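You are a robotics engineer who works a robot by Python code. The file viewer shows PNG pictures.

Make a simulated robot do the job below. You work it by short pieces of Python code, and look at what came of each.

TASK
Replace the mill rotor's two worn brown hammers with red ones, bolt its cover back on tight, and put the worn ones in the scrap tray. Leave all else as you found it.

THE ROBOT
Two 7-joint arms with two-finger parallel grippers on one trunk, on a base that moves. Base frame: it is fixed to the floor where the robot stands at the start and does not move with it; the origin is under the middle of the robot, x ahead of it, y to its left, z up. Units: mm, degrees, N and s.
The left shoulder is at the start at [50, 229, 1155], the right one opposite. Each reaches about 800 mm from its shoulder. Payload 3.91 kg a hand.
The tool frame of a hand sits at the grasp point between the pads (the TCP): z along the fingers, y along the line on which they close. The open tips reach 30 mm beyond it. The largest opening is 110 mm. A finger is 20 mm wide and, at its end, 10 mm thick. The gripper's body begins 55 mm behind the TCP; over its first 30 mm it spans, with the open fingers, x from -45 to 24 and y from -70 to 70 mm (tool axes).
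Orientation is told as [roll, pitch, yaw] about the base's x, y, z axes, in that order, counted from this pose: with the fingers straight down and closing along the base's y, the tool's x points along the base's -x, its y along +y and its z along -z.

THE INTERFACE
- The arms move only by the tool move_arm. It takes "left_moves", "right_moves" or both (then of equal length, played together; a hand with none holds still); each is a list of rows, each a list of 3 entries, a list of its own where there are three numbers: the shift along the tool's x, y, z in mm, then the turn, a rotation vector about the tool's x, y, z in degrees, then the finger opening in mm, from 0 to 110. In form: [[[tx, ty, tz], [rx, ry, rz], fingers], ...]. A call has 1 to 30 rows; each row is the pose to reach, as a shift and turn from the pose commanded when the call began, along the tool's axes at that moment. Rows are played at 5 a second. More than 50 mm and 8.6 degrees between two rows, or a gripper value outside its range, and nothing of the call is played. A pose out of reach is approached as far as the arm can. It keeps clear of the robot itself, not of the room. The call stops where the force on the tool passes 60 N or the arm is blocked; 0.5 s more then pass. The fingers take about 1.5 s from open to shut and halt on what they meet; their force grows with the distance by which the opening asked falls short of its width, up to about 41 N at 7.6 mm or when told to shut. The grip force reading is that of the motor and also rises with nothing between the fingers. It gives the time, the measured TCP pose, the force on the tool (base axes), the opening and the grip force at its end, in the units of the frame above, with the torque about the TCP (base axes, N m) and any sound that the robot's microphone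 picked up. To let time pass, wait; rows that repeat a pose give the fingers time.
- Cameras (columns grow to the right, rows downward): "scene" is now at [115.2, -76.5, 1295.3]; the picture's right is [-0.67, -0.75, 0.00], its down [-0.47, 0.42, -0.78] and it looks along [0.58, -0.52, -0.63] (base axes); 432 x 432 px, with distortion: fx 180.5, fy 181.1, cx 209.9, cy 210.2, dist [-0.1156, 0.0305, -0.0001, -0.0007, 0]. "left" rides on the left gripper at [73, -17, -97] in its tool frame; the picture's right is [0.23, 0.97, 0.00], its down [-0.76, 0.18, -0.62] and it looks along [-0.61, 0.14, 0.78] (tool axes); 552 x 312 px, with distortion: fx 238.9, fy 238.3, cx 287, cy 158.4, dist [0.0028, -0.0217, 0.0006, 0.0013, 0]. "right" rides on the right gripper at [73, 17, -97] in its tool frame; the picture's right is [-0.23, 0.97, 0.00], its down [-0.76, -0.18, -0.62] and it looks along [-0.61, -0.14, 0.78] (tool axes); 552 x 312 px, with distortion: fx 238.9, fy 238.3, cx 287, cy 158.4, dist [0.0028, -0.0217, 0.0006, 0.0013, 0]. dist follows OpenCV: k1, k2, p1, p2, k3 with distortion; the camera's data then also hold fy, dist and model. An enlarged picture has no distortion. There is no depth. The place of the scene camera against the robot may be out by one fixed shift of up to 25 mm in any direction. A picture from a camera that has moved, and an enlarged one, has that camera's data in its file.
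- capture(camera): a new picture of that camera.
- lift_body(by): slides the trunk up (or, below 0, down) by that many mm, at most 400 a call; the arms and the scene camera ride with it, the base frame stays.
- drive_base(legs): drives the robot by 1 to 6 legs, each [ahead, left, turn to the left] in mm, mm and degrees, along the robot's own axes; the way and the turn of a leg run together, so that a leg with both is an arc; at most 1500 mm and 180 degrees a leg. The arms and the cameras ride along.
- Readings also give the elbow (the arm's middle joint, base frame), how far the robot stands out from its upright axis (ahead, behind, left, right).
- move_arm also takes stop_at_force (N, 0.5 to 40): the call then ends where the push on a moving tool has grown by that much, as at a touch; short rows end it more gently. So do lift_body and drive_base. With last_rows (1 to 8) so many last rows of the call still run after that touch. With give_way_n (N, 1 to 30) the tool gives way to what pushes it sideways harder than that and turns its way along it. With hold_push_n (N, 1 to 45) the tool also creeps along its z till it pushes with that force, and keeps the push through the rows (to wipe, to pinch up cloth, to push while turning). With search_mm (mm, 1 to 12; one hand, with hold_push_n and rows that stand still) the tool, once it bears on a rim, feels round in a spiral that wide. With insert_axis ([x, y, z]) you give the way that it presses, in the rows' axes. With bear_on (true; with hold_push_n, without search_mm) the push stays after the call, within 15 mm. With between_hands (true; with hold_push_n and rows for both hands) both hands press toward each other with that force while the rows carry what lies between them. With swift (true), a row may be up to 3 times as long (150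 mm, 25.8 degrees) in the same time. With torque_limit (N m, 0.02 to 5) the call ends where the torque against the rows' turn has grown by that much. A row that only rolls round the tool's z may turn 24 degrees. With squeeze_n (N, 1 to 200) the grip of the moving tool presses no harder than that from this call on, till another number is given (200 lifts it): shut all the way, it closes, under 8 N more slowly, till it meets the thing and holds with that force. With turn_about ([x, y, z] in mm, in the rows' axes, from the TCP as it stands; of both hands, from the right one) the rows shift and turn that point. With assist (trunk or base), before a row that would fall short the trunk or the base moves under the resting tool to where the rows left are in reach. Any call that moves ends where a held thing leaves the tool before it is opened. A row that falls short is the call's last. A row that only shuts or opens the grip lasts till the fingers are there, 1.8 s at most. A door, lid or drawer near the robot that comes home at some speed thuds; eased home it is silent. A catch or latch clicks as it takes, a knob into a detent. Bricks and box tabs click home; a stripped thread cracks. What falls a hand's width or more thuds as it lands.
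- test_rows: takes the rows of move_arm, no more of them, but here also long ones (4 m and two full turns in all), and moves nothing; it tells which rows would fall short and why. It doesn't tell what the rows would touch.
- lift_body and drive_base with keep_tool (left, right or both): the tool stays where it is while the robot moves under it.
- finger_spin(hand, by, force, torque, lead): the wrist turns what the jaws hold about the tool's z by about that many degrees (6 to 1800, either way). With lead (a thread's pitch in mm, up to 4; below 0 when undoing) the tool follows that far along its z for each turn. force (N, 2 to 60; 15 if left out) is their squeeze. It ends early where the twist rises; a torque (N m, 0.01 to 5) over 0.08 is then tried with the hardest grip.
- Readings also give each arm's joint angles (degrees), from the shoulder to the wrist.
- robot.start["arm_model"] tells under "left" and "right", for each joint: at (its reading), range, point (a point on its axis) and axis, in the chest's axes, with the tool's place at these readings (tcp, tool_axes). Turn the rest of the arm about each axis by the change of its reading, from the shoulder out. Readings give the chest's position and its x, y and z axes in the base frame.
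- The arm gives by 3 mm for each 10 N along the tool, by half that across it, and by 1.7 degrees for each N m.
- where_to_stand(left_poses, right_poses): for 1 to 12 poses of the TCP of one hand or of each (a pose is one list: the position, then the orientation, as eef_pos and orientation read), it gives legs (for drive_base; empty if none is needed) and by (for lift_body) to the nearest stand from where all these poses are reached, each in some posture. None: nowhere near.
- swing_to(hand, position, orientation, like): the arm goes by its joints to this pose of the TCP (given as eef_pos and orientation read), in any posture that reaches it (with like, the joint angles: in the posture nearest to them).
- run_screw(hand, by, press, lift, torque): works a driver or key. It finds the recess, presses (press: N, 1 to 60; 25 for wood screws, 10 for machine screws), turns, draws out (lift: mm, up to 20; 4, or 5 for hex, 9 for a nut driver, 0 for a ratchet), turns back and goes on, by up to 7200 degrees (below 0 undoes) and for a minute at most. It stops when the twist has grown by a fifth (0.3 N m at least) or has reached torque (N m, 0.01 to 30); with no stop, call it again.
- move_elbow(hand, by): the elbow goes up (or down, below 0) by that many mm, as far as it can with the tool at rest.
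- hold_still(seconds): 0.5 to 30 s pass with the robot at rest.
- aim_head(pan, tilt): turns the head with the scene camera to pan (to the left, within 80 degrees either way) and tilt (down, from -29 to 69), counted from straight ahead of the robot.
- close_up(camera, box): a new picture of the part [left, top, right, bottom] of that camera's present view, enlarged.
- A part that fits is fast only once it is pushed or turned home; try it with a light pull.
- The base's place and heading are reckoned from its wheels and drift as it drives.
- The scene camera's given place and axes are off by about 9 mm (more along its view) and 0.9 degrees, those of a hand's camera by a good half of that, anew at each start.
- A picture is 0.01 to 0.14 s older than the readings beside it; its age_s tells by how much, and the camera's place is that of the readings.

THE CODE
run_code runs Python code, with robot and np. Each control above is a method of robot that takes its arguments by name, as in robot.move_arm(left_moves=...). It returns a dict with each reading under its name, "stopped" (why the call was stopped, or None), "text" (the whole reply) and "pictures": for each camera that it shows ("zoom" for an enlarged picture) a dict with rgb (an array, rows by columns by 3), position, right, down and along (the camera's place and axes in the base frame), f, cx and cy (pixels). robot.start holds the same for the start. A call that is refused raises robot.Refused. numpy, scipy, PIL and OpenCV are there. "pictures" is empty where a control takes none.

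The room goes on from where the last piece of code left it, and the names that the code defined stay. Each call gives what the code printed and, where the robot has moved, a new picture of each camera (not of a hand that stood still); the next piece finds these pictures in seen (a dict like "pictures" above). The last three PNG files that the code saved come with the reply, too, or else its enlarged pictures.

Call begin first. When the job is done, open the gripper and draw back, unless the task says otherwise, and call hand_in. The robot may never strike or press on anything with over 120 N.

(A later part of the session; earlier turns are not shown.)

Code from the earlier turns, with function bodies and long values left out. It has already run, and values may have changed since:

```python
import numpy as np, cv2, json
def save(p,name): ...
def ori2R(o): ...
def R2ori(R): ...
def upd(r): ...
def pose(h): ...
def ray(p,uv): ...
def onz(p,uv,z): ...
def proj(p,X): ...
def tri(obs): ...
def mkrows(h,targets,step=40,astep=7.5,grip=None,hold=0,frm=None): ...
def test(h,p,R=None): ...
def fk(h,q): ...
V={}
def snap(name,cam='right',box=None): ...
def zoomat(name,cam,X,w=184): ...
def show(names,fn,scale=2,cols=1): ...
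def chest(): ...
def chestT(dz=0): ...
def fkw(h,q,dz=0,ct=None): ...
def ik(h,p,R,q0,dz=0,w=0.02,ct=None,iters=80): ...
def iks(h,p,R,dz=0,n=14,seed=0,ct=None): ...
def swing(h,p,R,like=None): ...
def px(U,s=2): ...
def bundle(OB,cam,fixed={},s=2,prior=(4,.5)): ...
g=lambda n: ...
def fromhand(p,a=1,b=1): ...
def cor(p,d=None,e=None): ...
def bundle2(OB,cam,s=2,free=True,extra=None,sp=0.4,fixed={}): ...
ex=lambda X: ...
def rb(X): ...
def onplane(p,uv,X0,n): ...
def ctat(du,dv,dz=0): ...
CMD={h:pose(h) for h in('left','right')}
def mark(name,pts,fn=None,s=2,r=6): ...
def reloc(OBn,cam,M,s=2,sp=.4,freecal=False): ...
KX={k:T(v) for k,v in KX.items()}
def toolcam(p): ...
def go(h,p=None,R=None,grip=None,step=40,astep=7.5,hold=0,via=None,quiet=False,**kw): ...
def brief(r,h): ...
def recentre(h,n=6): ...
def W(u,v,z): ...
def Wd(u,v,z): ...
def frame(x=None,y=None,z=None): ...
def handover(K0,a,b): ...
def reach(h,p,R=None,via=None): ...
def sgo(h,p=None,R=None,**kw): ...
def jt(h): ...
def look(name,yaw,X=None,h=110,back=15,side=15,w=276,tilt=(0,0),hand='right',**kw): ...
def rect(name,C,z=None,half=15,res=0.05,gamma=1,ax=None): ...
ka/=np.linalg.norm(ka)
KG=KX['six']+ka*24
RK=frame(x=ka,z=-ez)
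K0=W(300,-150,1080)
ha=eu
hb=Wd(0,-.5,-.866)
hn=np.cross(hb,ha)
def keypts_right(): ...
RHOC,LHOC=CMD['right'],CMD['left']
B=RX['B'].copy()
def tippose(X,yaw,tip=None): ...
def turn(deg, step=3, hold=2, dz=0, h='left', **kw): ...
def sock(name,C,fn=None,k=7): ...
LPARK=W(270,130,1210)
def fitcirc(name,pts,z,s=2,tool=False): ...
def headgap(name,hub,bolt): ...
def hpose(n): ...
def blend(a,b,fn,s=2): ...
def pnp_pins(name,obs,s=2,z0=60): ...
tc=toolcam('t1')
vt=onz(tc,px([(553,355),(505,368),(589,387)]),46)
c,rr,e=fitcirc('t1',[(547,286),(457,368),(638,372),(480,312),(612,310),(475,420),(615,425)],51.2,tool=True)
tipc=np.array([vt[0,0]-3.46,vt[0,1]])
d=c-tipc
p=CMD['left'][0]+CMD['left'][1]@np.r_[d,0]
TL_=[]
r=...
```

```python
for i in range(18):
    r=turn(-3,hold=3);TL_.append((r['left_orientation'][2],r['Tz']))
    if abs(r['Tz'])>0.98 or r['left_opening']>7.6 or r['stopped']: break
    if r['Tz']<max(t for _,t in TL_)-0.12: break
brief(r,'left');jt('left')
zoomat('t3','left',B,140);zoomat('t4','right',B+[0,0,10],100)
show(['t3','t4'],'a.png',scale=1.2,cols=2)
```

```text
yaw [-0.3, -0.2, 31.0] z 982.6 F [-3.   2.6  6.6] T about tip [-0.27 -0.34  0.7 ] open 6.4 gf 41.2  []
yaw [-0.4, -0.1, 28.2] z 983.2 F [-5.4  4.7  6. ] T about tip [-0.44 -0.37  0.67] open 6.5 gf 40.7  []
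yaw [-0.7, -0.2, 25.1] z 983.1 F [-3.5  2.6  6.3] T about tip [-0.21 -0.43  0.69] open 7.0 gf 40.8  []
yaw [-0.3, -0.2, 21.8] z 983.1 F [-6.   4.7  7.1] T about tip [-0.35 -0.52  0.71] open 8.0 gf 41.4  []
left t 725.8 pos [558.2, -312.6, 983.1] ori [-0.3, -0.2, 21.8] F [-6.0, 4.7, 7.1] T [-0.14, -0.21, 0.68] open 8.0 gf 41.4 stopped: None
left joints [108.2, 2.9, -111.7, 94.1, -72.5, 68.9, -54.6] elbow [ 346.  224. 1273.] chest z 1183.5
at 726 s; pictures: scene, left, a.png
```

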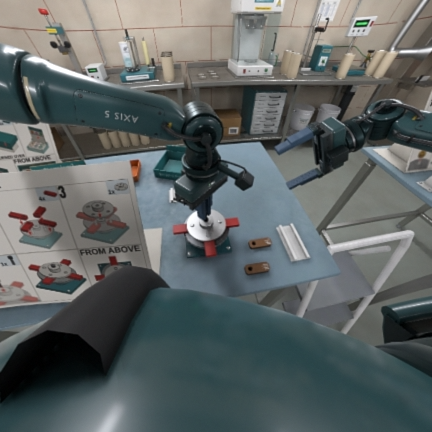

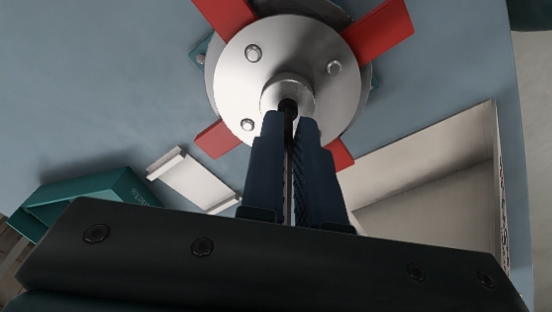

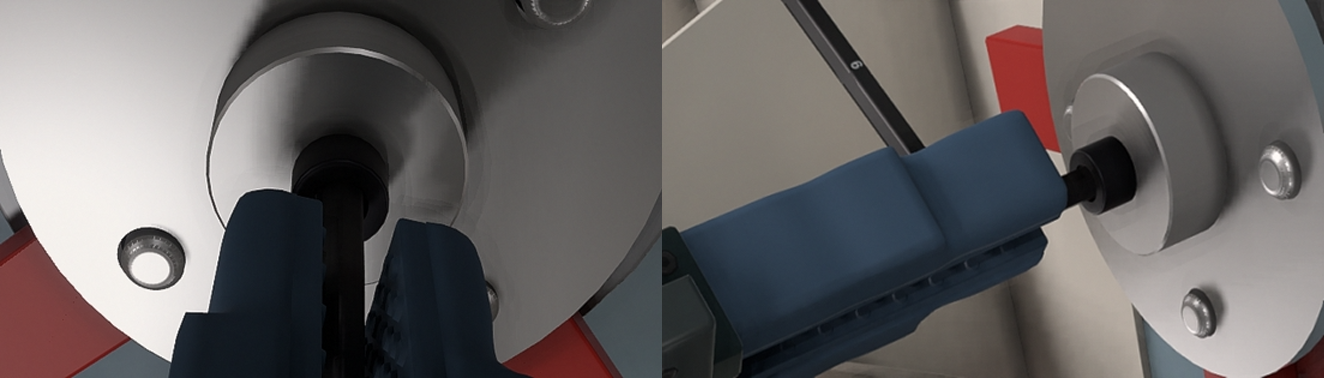

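```python
for i in range(14):
    r=turn(2,hold=3)
    if r['Tz']<0.06: break
brief(r,'left');print([k for k in r.keys()])
zoomat('t3','left',B,140);zoomat('t4','right',B+[0,0,10],100)
show(['t3','t4'],'a.png',scale=1.2,cols=2)
```

```text
yaw [-0.4, -0.1, 23.9] z 983.1 F [-4.7  5.   6.3] T about tip [-0.46 -0.22  0.6 ] open 7.1 gf 41.0  []
yaw [-0.4, 0.1, 25.7] z 983.1 F [-4.9  5.2  6.4] T about tip [-0.39 -0.34  0.63] open 6.7 gf 41.3  []
yaw [-0.4, 0.1, 27.8] z 983.1 F [-4.   5.1  6.2] T about tip [-0.47 -0.18  0.59] open 6.5 gf 41.3  []
yaw [-0.4, 0.2, 29.6] z 983.1 F [-3.1  2.4  6.4] T about tip [-0.3  -0.22  0.58] open 5.7 gf 41.1  []
yaw [-0.6, 0.0, 31.3] z 982.9 F [-2.9  1.2  5.8] T about tip [-0.32 -0.17  0.43] open 5.6 gf 41.3  []
yaw [-0.3, 0.0, 33.0] z 982.9 F [-2.5  0.7  6.4] T about tip [-0.14 -0.08  0.24] open 5.4 gf 41.0  []
yaw [-0.2, 0.2, 34.7] z 982.9 F [-2.3  0.6  7. ] T about tip [-0.07 -0.03  0.07] open 5.4 gf 40.6  []
yaw [-0.1, 0.0, 36.8] z 982.9 F [-1.8  0.9  6.6] T about tip [-0.1   0.05 -0.  ] open 5.3 gf 41.2  []
left t 733.1 pos [559.0, -312.1, 982.9] ori [-0.1, 0.0, 36.8] F [-1.8, 0.9, 6.6] T [-0.08, 0.16, -0.01] open 5.3 gf 41.2 stopped: None
['stopped', 'text', 't', 'left_eef_pos', 'left_orientation', 'left_force', 'left_mean force', 'left_wrist_torque', 'left_opening', 'left_grip_force', 'left_joint angles', 'left_elbow', 'right_eef_pos', 'right_orientation', 'right_force', 'right_mean force', 'right_wrist_torque', 'right_opening', 'right_grip_force', 'right_joint angles', 'right_elbow', "left joints allow a turn about the tool's z of", 'trunk travel left (down, up)', 'robot x, y, heading', 'stands out', 'chest position', 'chest axes', 'head pan, tilt', 'pictures', 'Tz']
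at 733 s; pictures: scene, left, a.png
```

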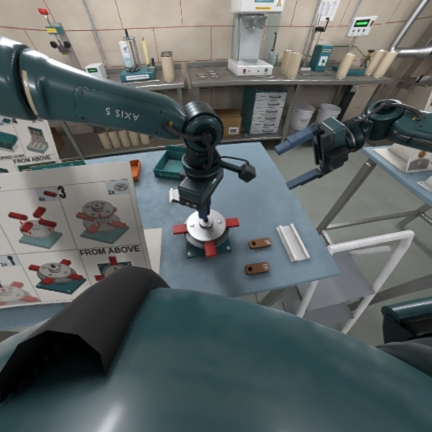

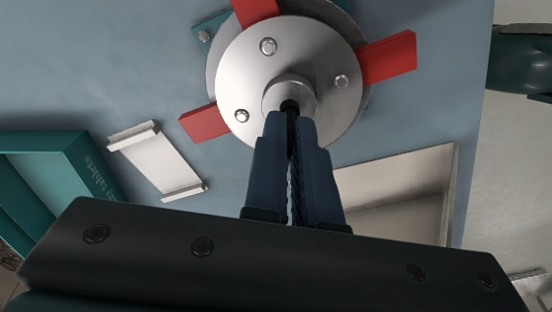

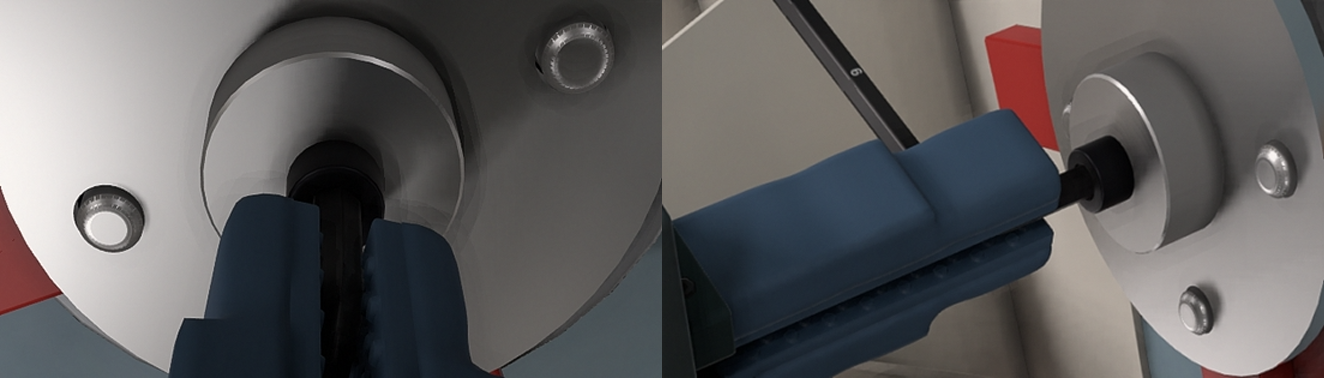

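```python
for i in range(10):
    r=turn(2,hold=4)
    if r['Tz']<-0.25: break
```

```text
yaw [-0.5, 0.0, 38.4] z 982.9 F [-0.2 -0.3  5.5] T about tip [-0.02  0.04 -0.04] open 5.3 gf 40.9  []
yaw [-0.3, -0.1, 40.6] z 982.9 F [-1.3 -0.7  6.3] T about tip [-0.01 -0.01  0.02] open 5.3 gf 40.8  []
yaw [-0.4, 0.2, 42.5] z 983.8 F [-1.1  0.6  6. ] T about tip [-0.02 -0.04 -0.03] open 5.3 gf 41.0  []
yaw [0.2, 0.2, 44.5] z 983.8 F [-3.3  0.3  6.7] T about tip [-0.02 -0.07 -0.01] open 5.3 gf 40.8  []
yaw [-0.2, 0.1, 46.4] z 983.8 F [-1.4  1.2  8. ] T about tip [-0.08  0.01 -0.04] open 5.3 gf 41.2  []
yaw [0.0, 0.0, 48.1] z 983.8 F [-2.7  0.7  7. ] T about tip [ 0.03  0.01 -0.22] open 5.4 gf 40.9  []
yaw [0.3, 0.0, 49.9] z 983.7 F [-1.6 -0.8  7.1] T about tip [ 0.27  0.03 -0.4 ] open 5.3 gf 40.5  []
at 741 s; pictures: scene, left
```

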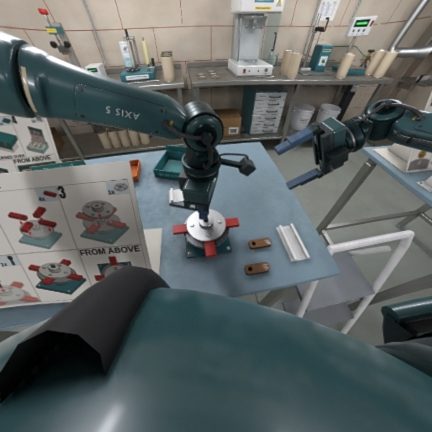

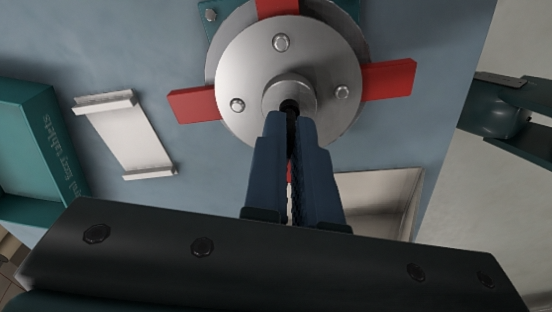

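```python
r=turn(-12,step=3,hold=3)
for i in range(9):
    r=turn(-2,hold=3)
    if r['left_opening']>7.0 or r['Tz']>0.8: break
for i in range(12):
    r=turn(2.5,hold=2)
    if r['Tz']<0.06: break
r=turn(3,hold=2)
yw=r['left_orientation'][2]
r=sgo('left',CMD['left'][0]+[0,0,12],None,step=1.5,stop_at_force=12,hold=1);assert not r['stopped']
r=sgo('left',CMD['left'][0]+[0,0,10],None,hold=1);recentre('left',2)
p,R=tippose(B+[0,0,45],136)
r=sgo('left',p+R[:,0]*-22,R,step=15,hold=2)
zoomat('s4','left',B,92);sock('s4',B,'a.png')
zoomat('t4','right',B,92);show(['t4'],'b.png')
snap('keyL','left',[230,70,350,170]);show(['keyL'],'c.png')
```

```text
yaw [0.0, 0.3, 38.7] z 983.3 F [-2.6  0.7  6.7] T about tip [ 0.01 -0.03  0.02] open 4.8 gf 41.4  []
yaw [0.0, 0.1, 36.9] z 983.3 F [-2.6  1.6  5.9] T about tip [-0.05 -0.05  0.01] open 4.8 gf 41.0  []
yaw [-0.1, 0.2, 35.0] z 983.3 F [-1.9 -1.2  6.3] T about tip [ 0.04 -0.15  0.18] open 4.8 gf 40.9  []
yaw [-0.3, -0.1, 33.2] z 983.3 F [-3.2  1.5  6.3] T about tip [-0.06 -0.33  0.41] open 4.9 gf 41.1  []
yaw [-0.8, -0.1, 31.8] z 983.3 F [-4.   0.2  5.6] T about tip [-0.05 -0.4   0.55] open 5.4 gf 41.0  []
yaw [-0.4, -0.3, 30.0] z 983.3 F [-4.   2.8  6.9] T about tip [-0.25 -0.45  0.61] open 6.1 gf 40.8  []
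yaw [-0.3, -0.1, 28.0] z 983.3 F [-5.5  5.3  6.3] T about tip [-0.3  -0.57  0.72] open 6.3 gf 40.9  []
yaw [-0.6, -0.3, 25.8] z 983.3 F [-5.1  4.4  7.4] T about tip [-0.3  -0.46  0.75] open 6.8 gf 40.6  []
yaw [-0.3, -0.1, 24.0] z 983.3 F [-5.3  4.4  6. ] T about tip [-0.21 -0.54  0.74] open 7.1 gf 41.2  []
yaw [-0.1, 0.1, 26.2] z 983.3 F [-4.2  4.6  7. ] T about tip [-0.48 -0.24  0.62] open 6.5 gf 41.0  []
yaw [-0.6, 0.1, 28.5] z 983.3 F [-4.5  4.   6.1] T about tip [-0.44 -0.2   0.56] open 6.0 gf 41.0  []
yaw [-0.3, 0.1, 31.0] z 983.3 F [-3.   2.2  7.3] T about tip [-0.29 -0.19  0.4 ] open 5.5 gf 41.0  []
yaw [-0.2, 0.1, 33.0] z 983.3 F [-2.3  0.7  5.7] T about tip [-0.14 -0.08  0.17] open 5.3 gf 41.2  []
yaw [-0.1, 0.2, 35.0] z 983.3 F [-2.6 -0.5  6.3] T about tip [ 0.04 -0.04  0.04] open 5.2 gf 40.6  []
yaw [0.1, 0.0, 38.0] z 983.3 F [-2.9  0.4  6.6] T about tip [-0.07 -0.08  0.01] open 5.2 gf 40.9  []
left t 755.8 pos [560.1, -312.5, 991.7] ori [-0.1, -0.2, 38.0] F [-0.6, -1.3, -0.3] T [0.01, 0.02, 0.03] open 5.2 gf 40.9 stopped: None
left t 756.6 pos [560.0, -312.4, 1002.1] ori [0.0, -0.2, 38.0] F [0.4, 0.0, -0.7] T [0.01, 0.02, -0.02] open 5.2 gf 41.0 stopped: None
offset left [ 1.04 -0.87 -3.42  0.09  0.04 -1.2 ] from 2 sd [0.05 0.05 0.2  0.04 0.03 0.  ]
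left t 759.8 pos [536.5, -296.2, 1032.8] ori [-0.1, 0.0, 136.3] F [-0.2, 0.7, 0.1] T [-0.03, 0.01, -0.02] open 5.2 gf 41.0 stopped: None
at 760 s; pictures: scene, left, a.png, b.png, c.png
```

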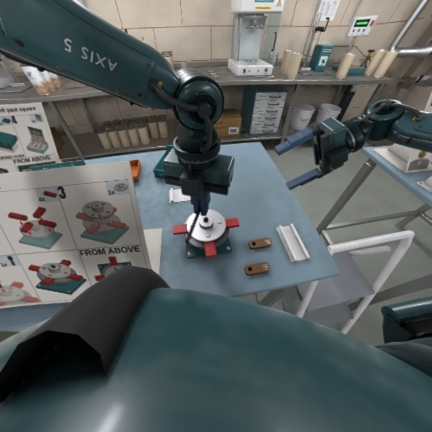

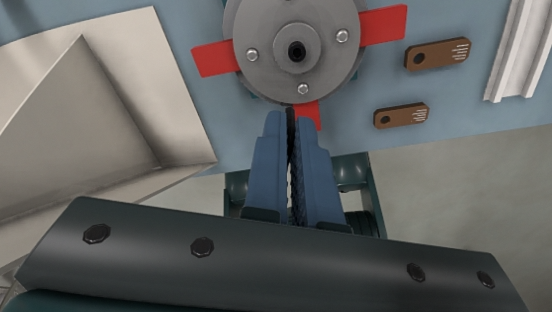

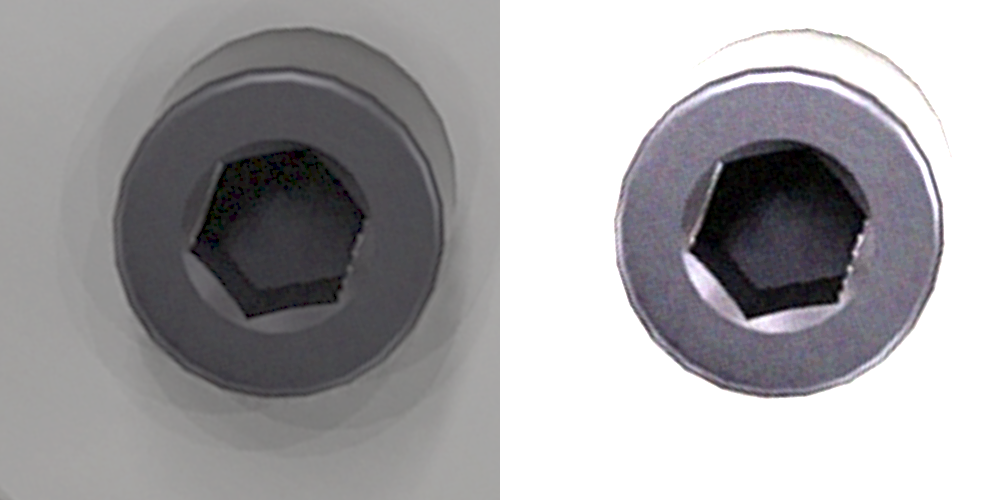

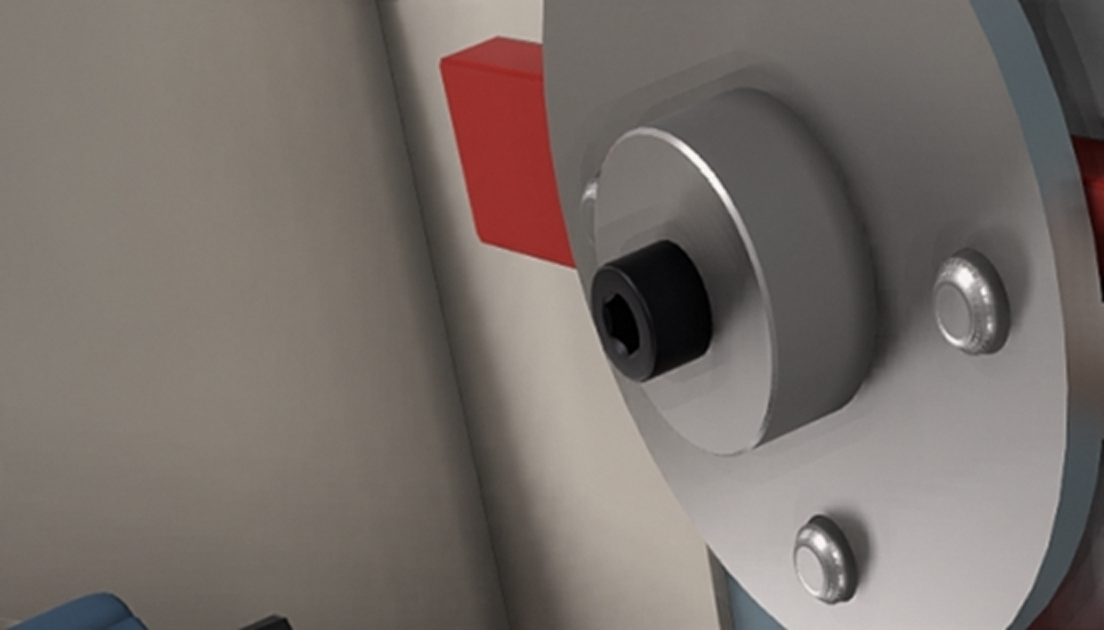

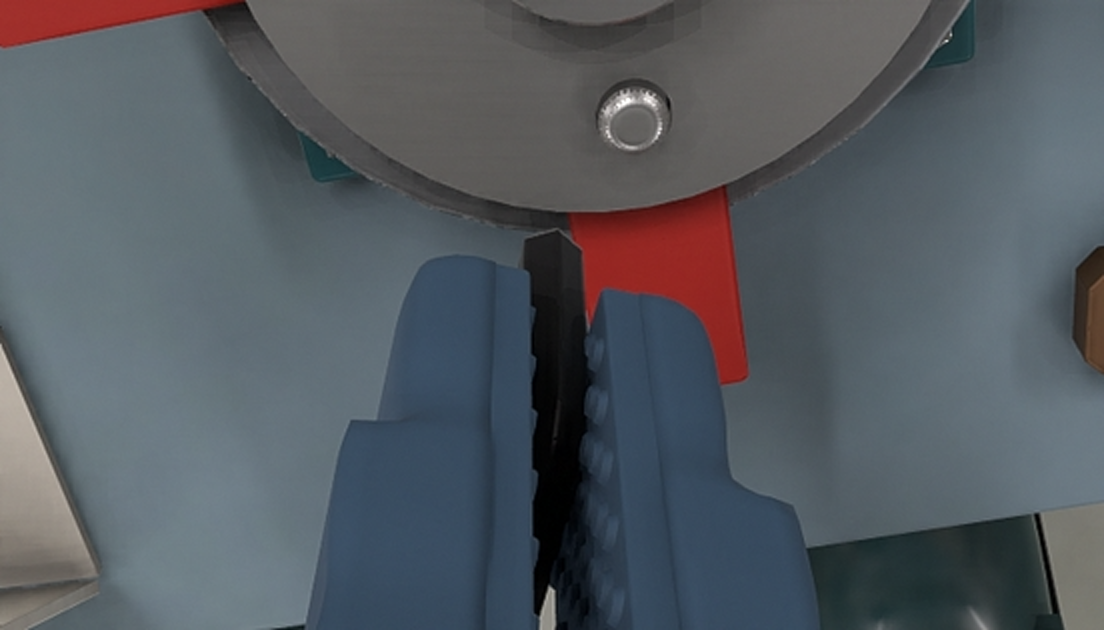

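```python
r=sgo('left',W(340,-70,1120),ori2R([0,0,60]))
r=sgo('left',W(300,-100,1130),ori2R([0,0,-19]),hold=1)
r=sgo('right',RHOC[0]+hn*75,RHOC[1],grip=30,hold=2);jt('right')
r=sgo('left',LHOC[0],LHOC[1],step=20,hold=2);recentre('left',3)
r=sgo('left',LHOC[0],LHOC[1],hold=2);jt('left')
recentre('right',3)
r=sgo('right',RHOC[0]+hn*40,RHOC[1],step=10,hold=2)
def keypts_left():
    p,R=CMD['left'];return p+np.array([[4.85-91.8,0,13],[4.85-44.4,-3,13],[4.85,0,46]])@R.T
zoomat('ho5','right',K0+ha*50,276);mark('ho5',keypts_left(),'a.png')
r=upd(robot.aim_head(pan=-30,tilt=50))
zoomat('ho2','scene',K0+ha*30,110);show(['ho2'],'b.png')
```

```text
left t 762.5 pos [503.3, -309.2, 1119.3] ori [0.0, 0.0, 60.3] F [-0.1, 0.5, -0.3] T [0.0, 0.01, -0.01] open 5.2 gf 41.5 stopped: None
left t 765.0 pos [454.3, -325.0, 1129.1] ori [-0.2, 0.0, -19.0] F [-1.3, 0.2, -0.1] T [-0.03, 0.01, 0.06] open 5.2 gf 41.3 stopped: None
right t 766.5 pos [476.2, -475.2, 1129.0] ori [-60.7, 0.0, 161.4] F [0.6, 0.0, -0.7] T [0.02, 0.01, -0.02] open 88.8 gf 0.0 stopped: None
right joints [96.0, 83.5, -89.2, 114.2, -32.0, 67.1, 21.4] elbow [ 103. -535. 1191.] chest z 1185.1
left t 769.1 pos [446.7, -366.9, 1092.7] ori [-29.9, 0.1, -18.8] F [0.2, 0.0, -0.5] T [-0.01, 0.05, -0.04] open 5.2 gf 40.7 stopped: None
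offset left [-0.32 -0.26 -0.05 -0.02  0.04  0.1 ] from 3 sd [0.75 0.37 1.06 0.13 0.03 0.14]
left t 770.6 pos [447.0, -367.8, 1090.8] ori [-29.9, 0.1, -18.8] F [0.0, 0.5, -0.4] T [0.03, 0.03, -0.02] open 5.2 gf 41.5 stopped: None
left joints [103.3, 7.6, -88.3, 109.8, -83.4, 59.6, -75.6] elbow [ 352.  249. 1258.] chest z 1185.1
offset right [ 0.28 -0.82  1.67  0.28  0.06  0.01] from 3 sd [0.6  0.79 0.34 0.18 0.12 0.15]
right t 771.9 pos [486.1, -445.9, 1111.5] ori [-60.2, -0.1, 161.3] F [0.4, 0.6, -0.2] T [0.02, -0.04, 0.03] open 30.3 gf 0.1 stopped: None
at 773 s; pictures: scene, right, left, a.png, b.png
```

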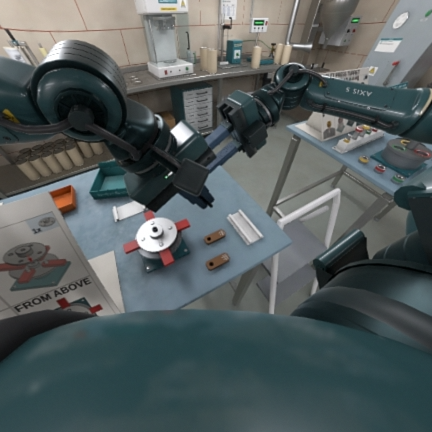

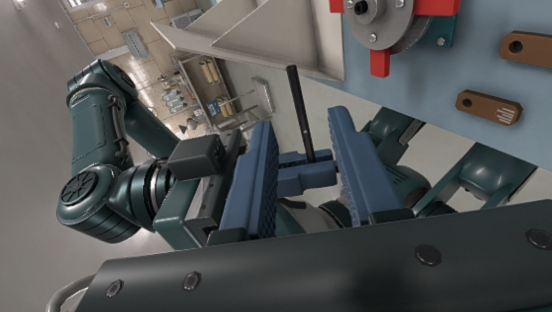

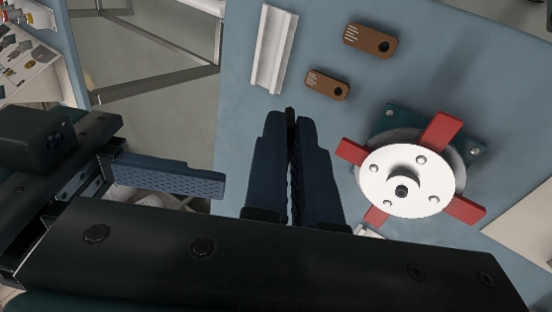

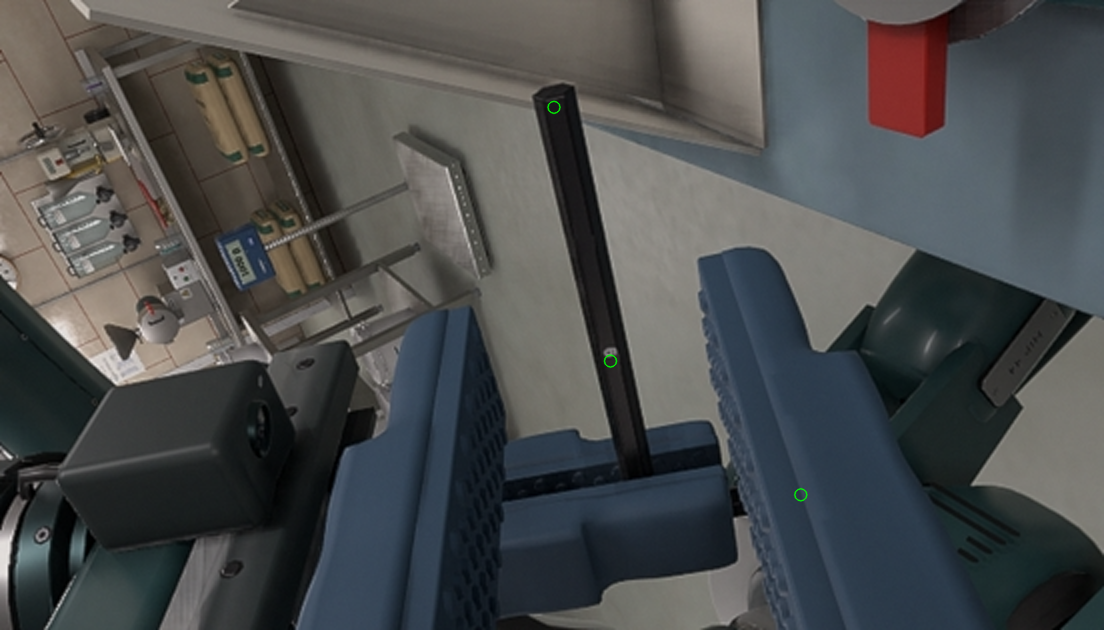

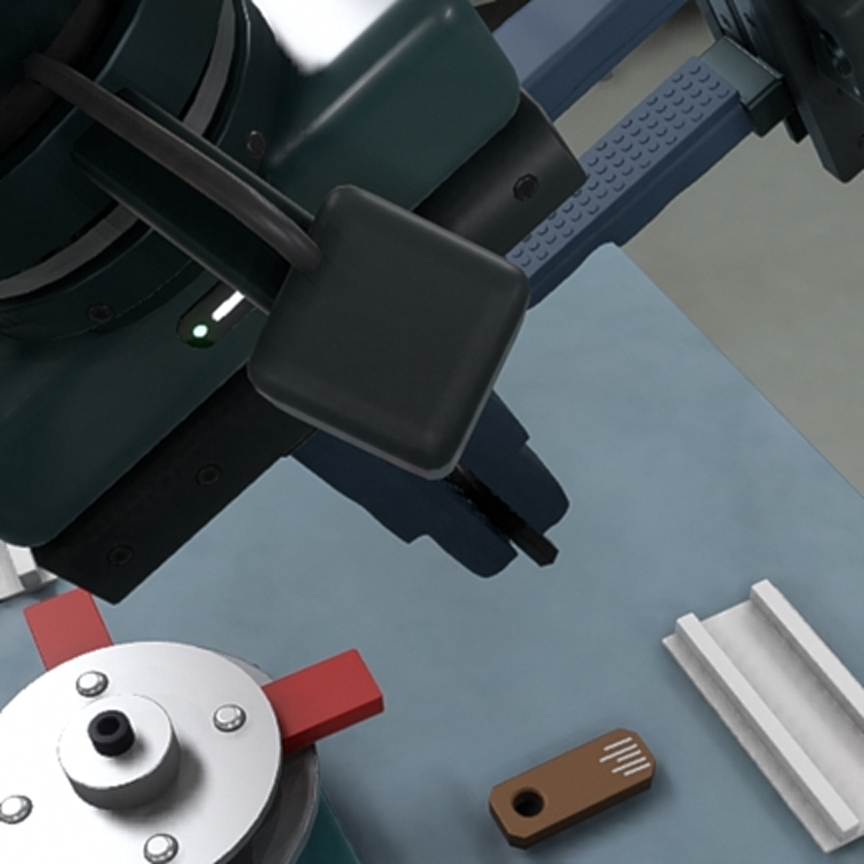

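```python
pr=RHOC[0]+ha*2
r=sgo('right',pr+hn*15,RHOC[1],step=8,grip=22)
r=sgo('right',pr,RHOC[1],step=3,stop_at_force=4,hold=2)
snap('kq','right',[230,70,414,260]);show(['kq','kp5'],'a.png',scale=1.5,cols=2)
tc=toolcam('kp5');print(V['kq']['cx'],V['kp5']['cx'])
```

```text
right t 774.6 pos [497.1, -424.4, 1096.8] ori [-60.2, -0.1, 161.3] F [0.7, -0.3, -0.4] T [-0.02, 0.03, 0.0] open 23.9 gf 0.0 stopped: None
right t 776.5 pos [500.1, -413.2, 1091.1] ori [-60.2, -0.1, 161.4] F [-0.5, 0.3, -0.2] T [0.01, 0.01, -0.02] open 23.7 gf 0.0 stopped: None
218.3 218.3
at 777 s; pictures: scene, right, a.png
```

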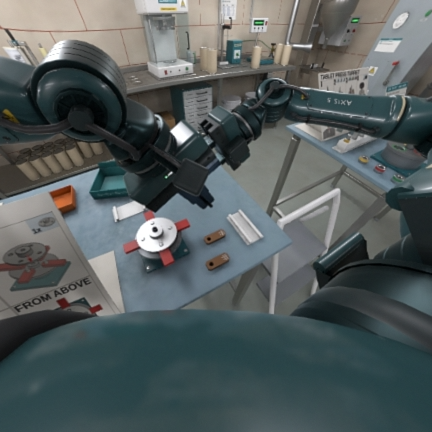

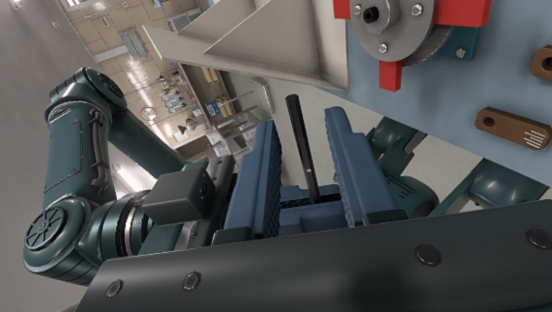

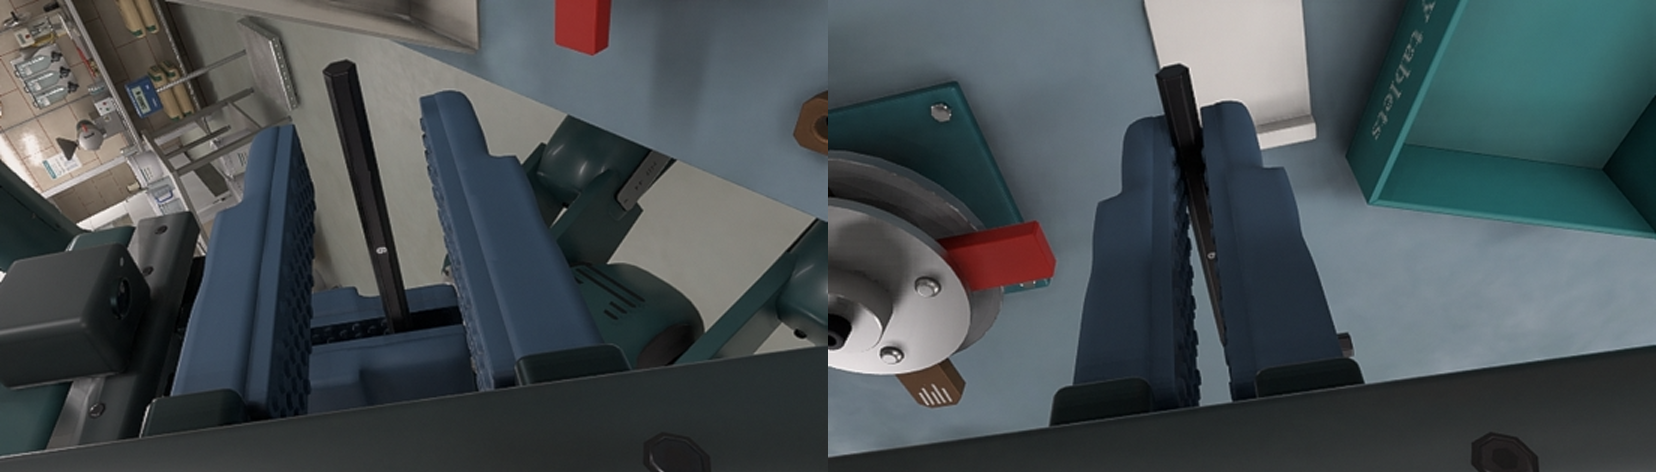

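```python
r=sgo('right',CMD['right'][0]+CMD['right'][1]@[0.5,-0.7,0.6],None,hold=1)
r=go('right',grip=0,hold=2,squeeze_n=25);brief(r,'left');assert 5<r['right_opening']<7.5 and r['right_grip_force']>15
r=go('left',grip=26,hold=3);brief(r,'right')
r=sgo('left',CMD['left'][0]-hb*35,None,step=6)
snap('kq','right',[230,70,414,260]);show(['kq','kp5'],'a.png',scale=1.5,cols=2)
r=sgo('left',CMD['left'][0]-hb*75,None,step=20)
r=sgo('left',W(280,0,1200),ori2R([0,0,-19]))
r=sgo('left',LPARK,ori2R([0,0,-19]),hold=1);jt('left')
zoomat('ho2','scene',K0+ha*30,110);show(['ho2'],'b.png')
```

```text
right t 777.5 pos [501.1, -411.3, 1090.1] ori [-60.2, -0.1, 161.4] F [-0.6, -0.2, 0.6] T [-0.01, -0.01, -0.01] open 24.2 gf 0.1 stopped: None
right t 779.1 pos [501.1, -411.3, 1090.6] ori [-60.3, 0.0, 161.6] F [-0.4, 0.0, -0.1] T [0.02, -0.01, 0.04] open 5.8 gf 25.3 stopped: None
left t 779.1 pos [447.1, -367.8, 1090.8] ori [-29.9, 0.2, -18.8] F [0.0, -0.8, 0.3] T [-0.02, -0.02, -0.02] open 5.2 gf 40.8 stopped: None
left t 780.5 pos [447.1, -367.8, 1090.9] ori [-29.9, 0.2, -18.8] F [0.7, -0.7, 0.0] T [-0.01, 0.01, 0.0] open 26.3 gf 0.1 stopped: None
right t 780.5 pos [501.1, -411.3, 1090.6] ori [-60.3, 0.0, 161.6] F [0.4, 0.2, 0.4] T [-0.01, -0.03, -0.01] open 5.8 gf 25.1 stopped: None
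left t 782.1 pos [452.9, -349.5, 1121.1] ori [-29.9, 0.1, -18.9] F [0.0, -0.2, -0.4] T [0.04, -0.02, 0.04] open 26.3 gf 0.0 stopped: None
left t 783.4 pos [465.1, -314.5, 1187.6] ori [-29.9, 0.1, -18.9] F [0.1, 0.0, 0.8] T [0.0, 0.01, 0.07] open 26.3 gf 0.1 stopped: None
left t 784.7 pos [469.6, -223.4, 1198.8] ori [0.1, -0.3, -18.9] F [-0.1, -0.2, -0.6] T [0.0, 0.03, -0.01] open 26.3 gf 0.0 stopped: None
left t 786.1 pos [500.9, -96.6, 1208.4] ori [0.0, 0.0, -18.9] F [-0.9, -0.2, -0.7] T [-0.04, 0.01, 0.0] open 26.3 gf 0.0 stopped: None
left joints [120.6, 41.5, -74.8, 123.9, -49.9, 104.1, -89.1] elbow [ 259.  419. 1312.] chest z 1184.6
at 786 s; pictures: scene, right, left, a.png, b.png
```

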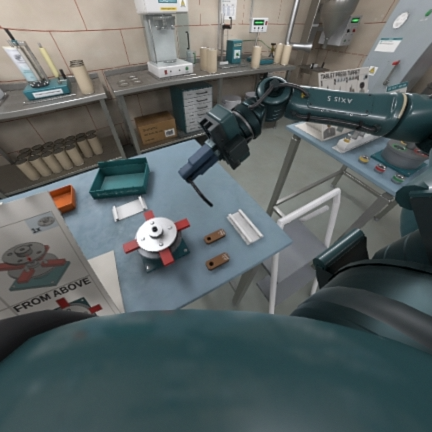

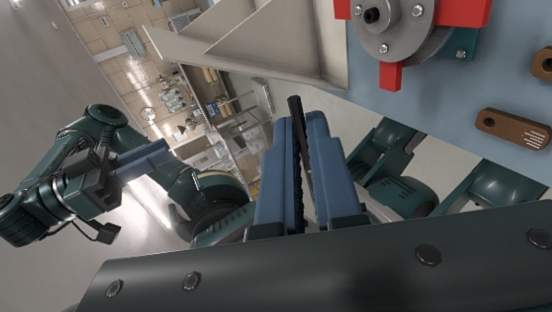

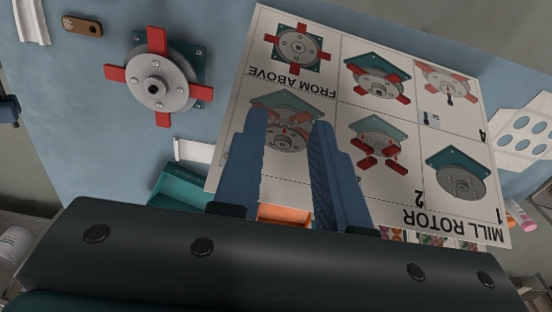

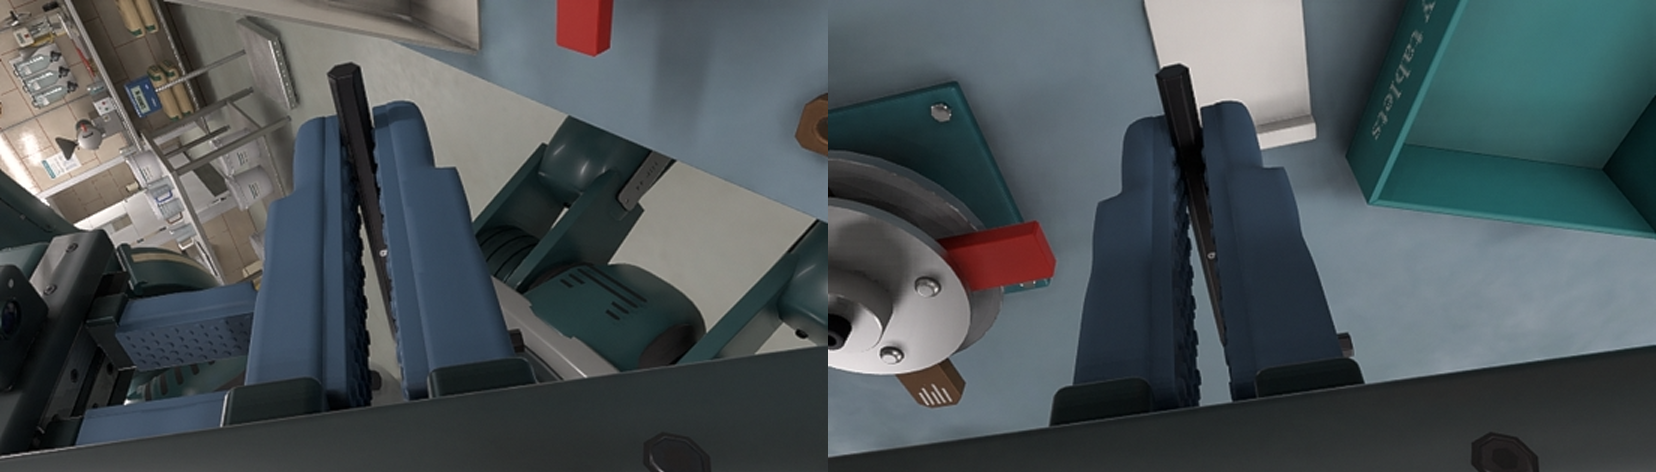

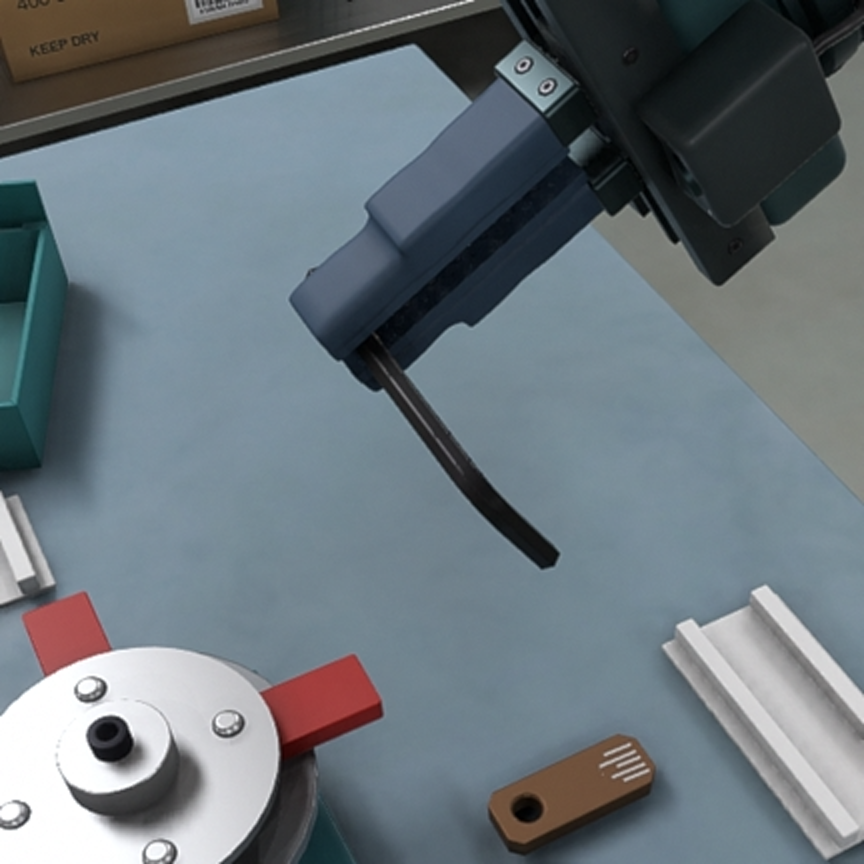

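```python
r=upd(robot.aim_head(pan=-5,tilt=45))
r=sgo('right',W(400,-230,1080),ori2R([0,0,-199]),step=30)
r=sgo('right',W(450,-200,1050),RK,step=30);jt('right')
r=sgo('right',KG+[0,0,110],RK,step=30,hold=1);jt('right');recentre('right',3)
r=sgo('right',KG+[0,0,25],RK,step=15,hold=3)
snap('kq','right',[230,70,414,260]);blend('kq','kp4','a.png')
```

```text
right t 789.5 pos [508.0, -479.6, 1081.9] ori [0.3, -0.4, 161.0] F [0.5, 0.1, -1.5] T [-0.02, -0.01, -0.01] open 5.8 gf 24.9 stopped: None
right t 792.3 pos [566.8, -467.2, 1051.2] ori [-0.3, 0.0, -109.1] F [0.1, 1.1, -0.7] T [0.03, -0.01, -0.03] open 5.8 gf 24.7 stopped: None
right joints [104.6, 45.9, -98.5, 103.8, -79.5, 90.0, -32.8] elbow [ 271. -438. 1239.] chest z 1182.8
right t 794.7 pos [731.6, -295.5, 1004.5] ori [-0.3, -0.1, -109.3] F [1.0, -0.1, -0.2] T [-0.01, 0.01, -0.04] open 5.8 gf 25.1 stopped: None
right joints [95.5, 0.3, -98.8, 54.5, -80.2, 86.4, -36.3] elbow [ 358. -211. 1214.] chest z 1185.2
offset right [ 0.42  0.67  0.53 -0.02  0.36  0.22] from 3 sd [0.74 0.81 1.47 0.1  0.08 0.18]
right t 796.6 pos [730.2, -297.9, 920.3] ori [0.1, -0.2, -109.4] F [0.1, 0.2, -0.3] T [0.01, 0.01, 0.01] open 5.8 gf 24.7 stopped: None
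at 797 s; pictures: scene, right, a.png
```

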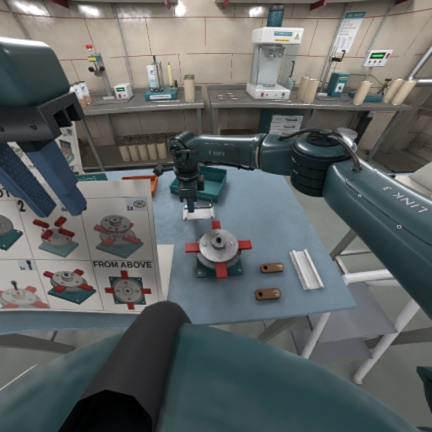

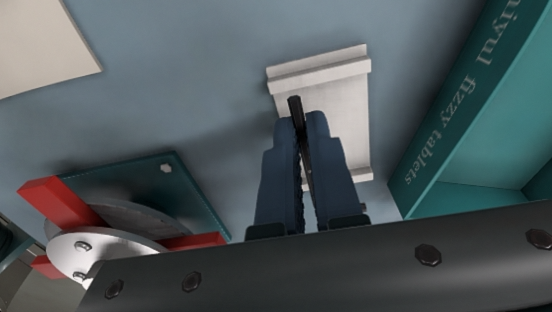

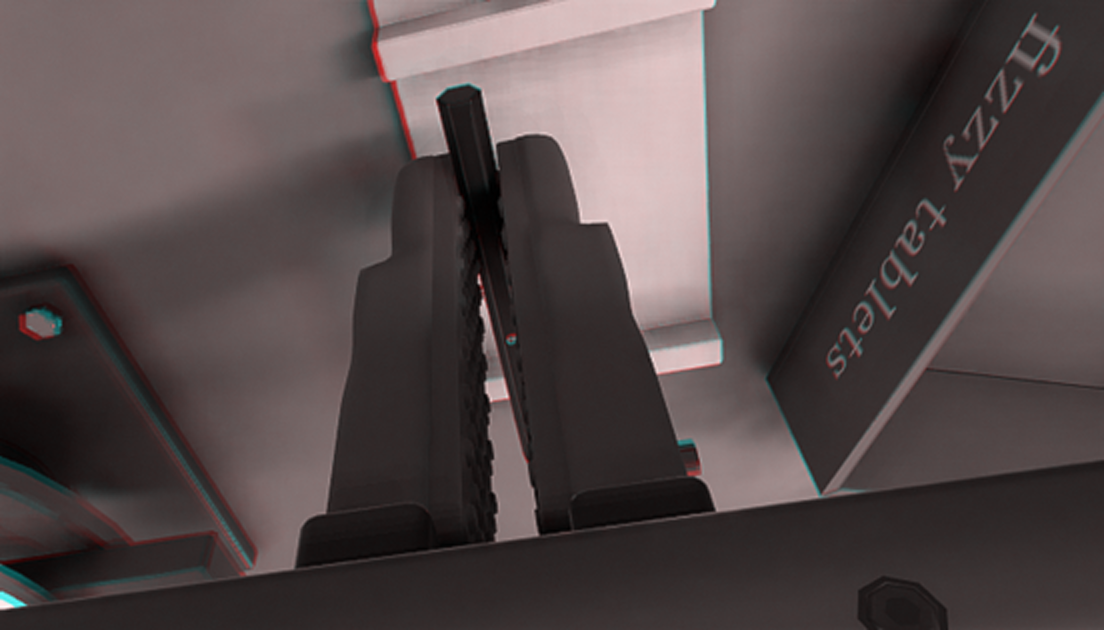

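```python
r=sgo('right',KG+[0,0,5],RK,step=5)
r=sgo('right',KG-[0,0,3],RK,step=0.7,stop_at_force=2.5)
r=go('right',grip=22,hold=3)
zoomat('kp6','right',KX['six']+ka*10,230)
r=sgo('right',KG+[0,0,60],RK,step=8,hold=1)
zoomat('kp7','right',KX['six'],276);show(['kp7'],'a.png')
r=sgo('right',W(530,-40,1060),ori2R([0,0,-40]),grip=90)
r=sgo('right',W(570,-20,1080),ori2R([0,-8,10]),hold=2);jt('right')
snap('tr1','right');show(['tr1'],'b.png')
```

```text
right t 797.8 pos [731.4, -297.5, 899.8] ori [0.1, 0.0, -109.4] F [0.4, -0.2, -0.6] T [0.04, -0.02, -0.01] open 5.8 gf 25.4 stopped: None
right t 800.0 pos [730.9, -297.5, 897.1] ori [0.1, -0.1, -109.8] F [-0.5, 0.0, 0.5] T [0.0, -0.02, -0.04] open 5.8 gf 25.1 stopped: touch
right t 801.2 pos [730.9, -297.5, 897.1] ori [0.1, -0.1, -109.8] F [-0.7, 1.0, 0.2] T [0.0, 0.0, -0.01] open 21.9 gf 0.0 stopped: None
right t 803.2 pos [730.6, -297.2, 955.3] ori [0.1, -0.1, -109.8] F [-0.7, 0.1, -0.5] T [0.0, 0.03, 0.03] open 21.9 gf 0.0 stopped: None
right t 805.5 pos [691.5, -342.5, 1060.6] ori [0.2, -0.4, -39.8] F [0.0, 0.1, 0.8] T [0.0, 0.0, -0.02] open 90.0 gf 0.0 stopped: None
right t 807.4 pos [736.1, -336.5, 1080.1] ori [-0.2, -8.1, 10.1] F [0.3, -0.6, -0.4] T [0.0, -0.01, -0.03] open 90.0 gf 0.0 stopped: None
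right joints [99.7, 9.4, -90.4, 63.0, -85.5, 88.1, -155.2] elbow [ 357. -262. 1239.] chest z 1185.2
at 807 s; pictures: scene, right, a.png, b.png
```

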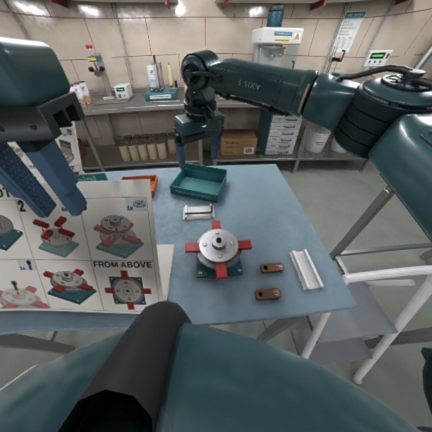

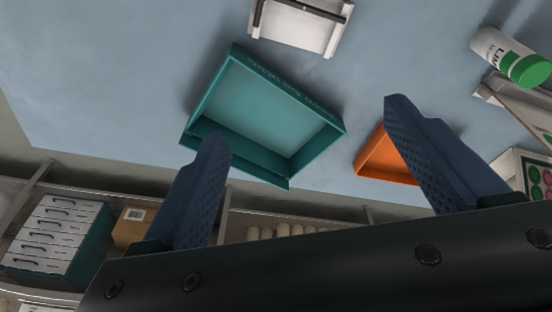

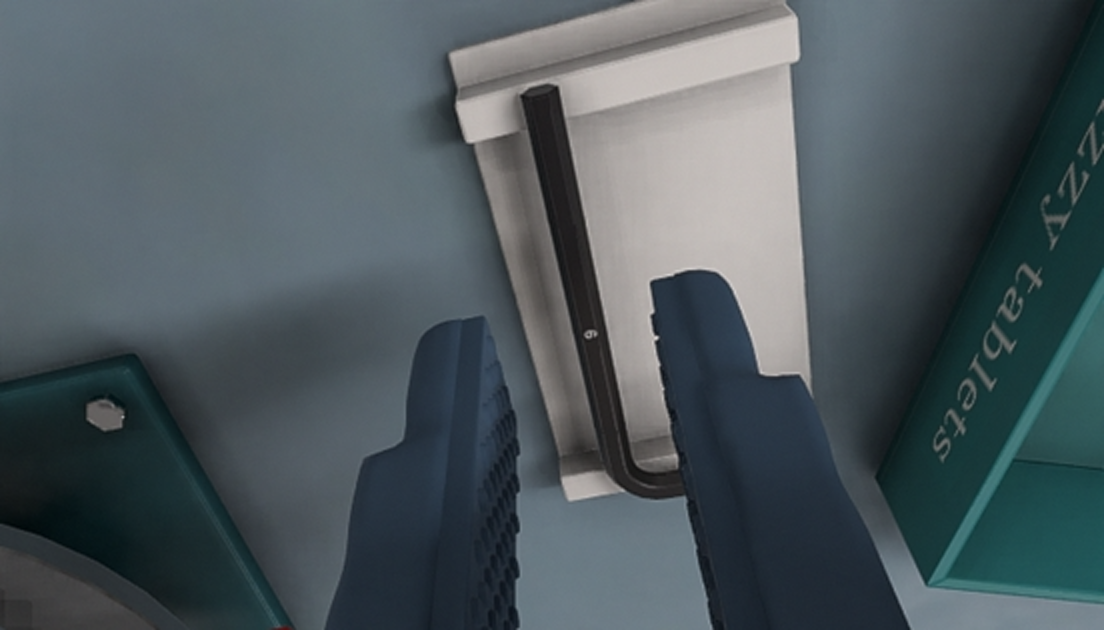

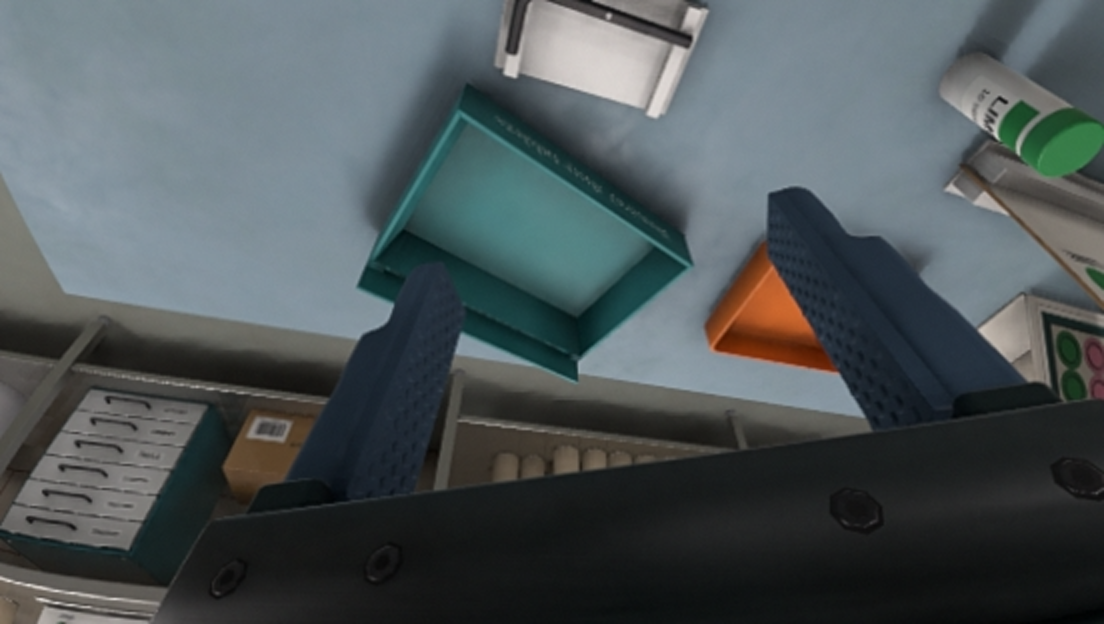

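```python
r=sgo('right',W(590,-10,1080),ori2R([22,-12,-5]),grip=110,hold=2);jt('right')
snap('tr2','right');show(['tr2'],'a.png')
r=sgo('right',W(660,0,1040),ori2R([30,-15,-10]),hold=2);jt('right')
snap('tr3','right');show(['tr3'],'b.png')
```

```text
right t 808.7 pos [759.6, -333.7, 1080.7] ori [22.2, -12.2, -5.1] F [0.1, 0.6, -0.2] T [-0.01, 0.01, 0.06] open 109.9 gf 0.1 stopped: None
right joints [93.1, 14.8, -82.0, 61.4, -79.0, 77.3, -150.0] elbow [ 353. -290. 1203.] chest z 1185.2
right t 809.9 pos [828.2, -346.8, 1040.2] ori [30.0, -14.9, -10.3] F [-0.6, -0.2, -0.2] T [-0.01, -0.02, 0.03] open 109.9 gf 0.0 stopped: None
right joints [88.0, 3.1, -78.1, 32.7, -76.6, 71.7, -166.9] elbow [ 358. -230. 1181.] chest z 1185.2
at 810 s; pictures: scene, right, a.png, b.png
```

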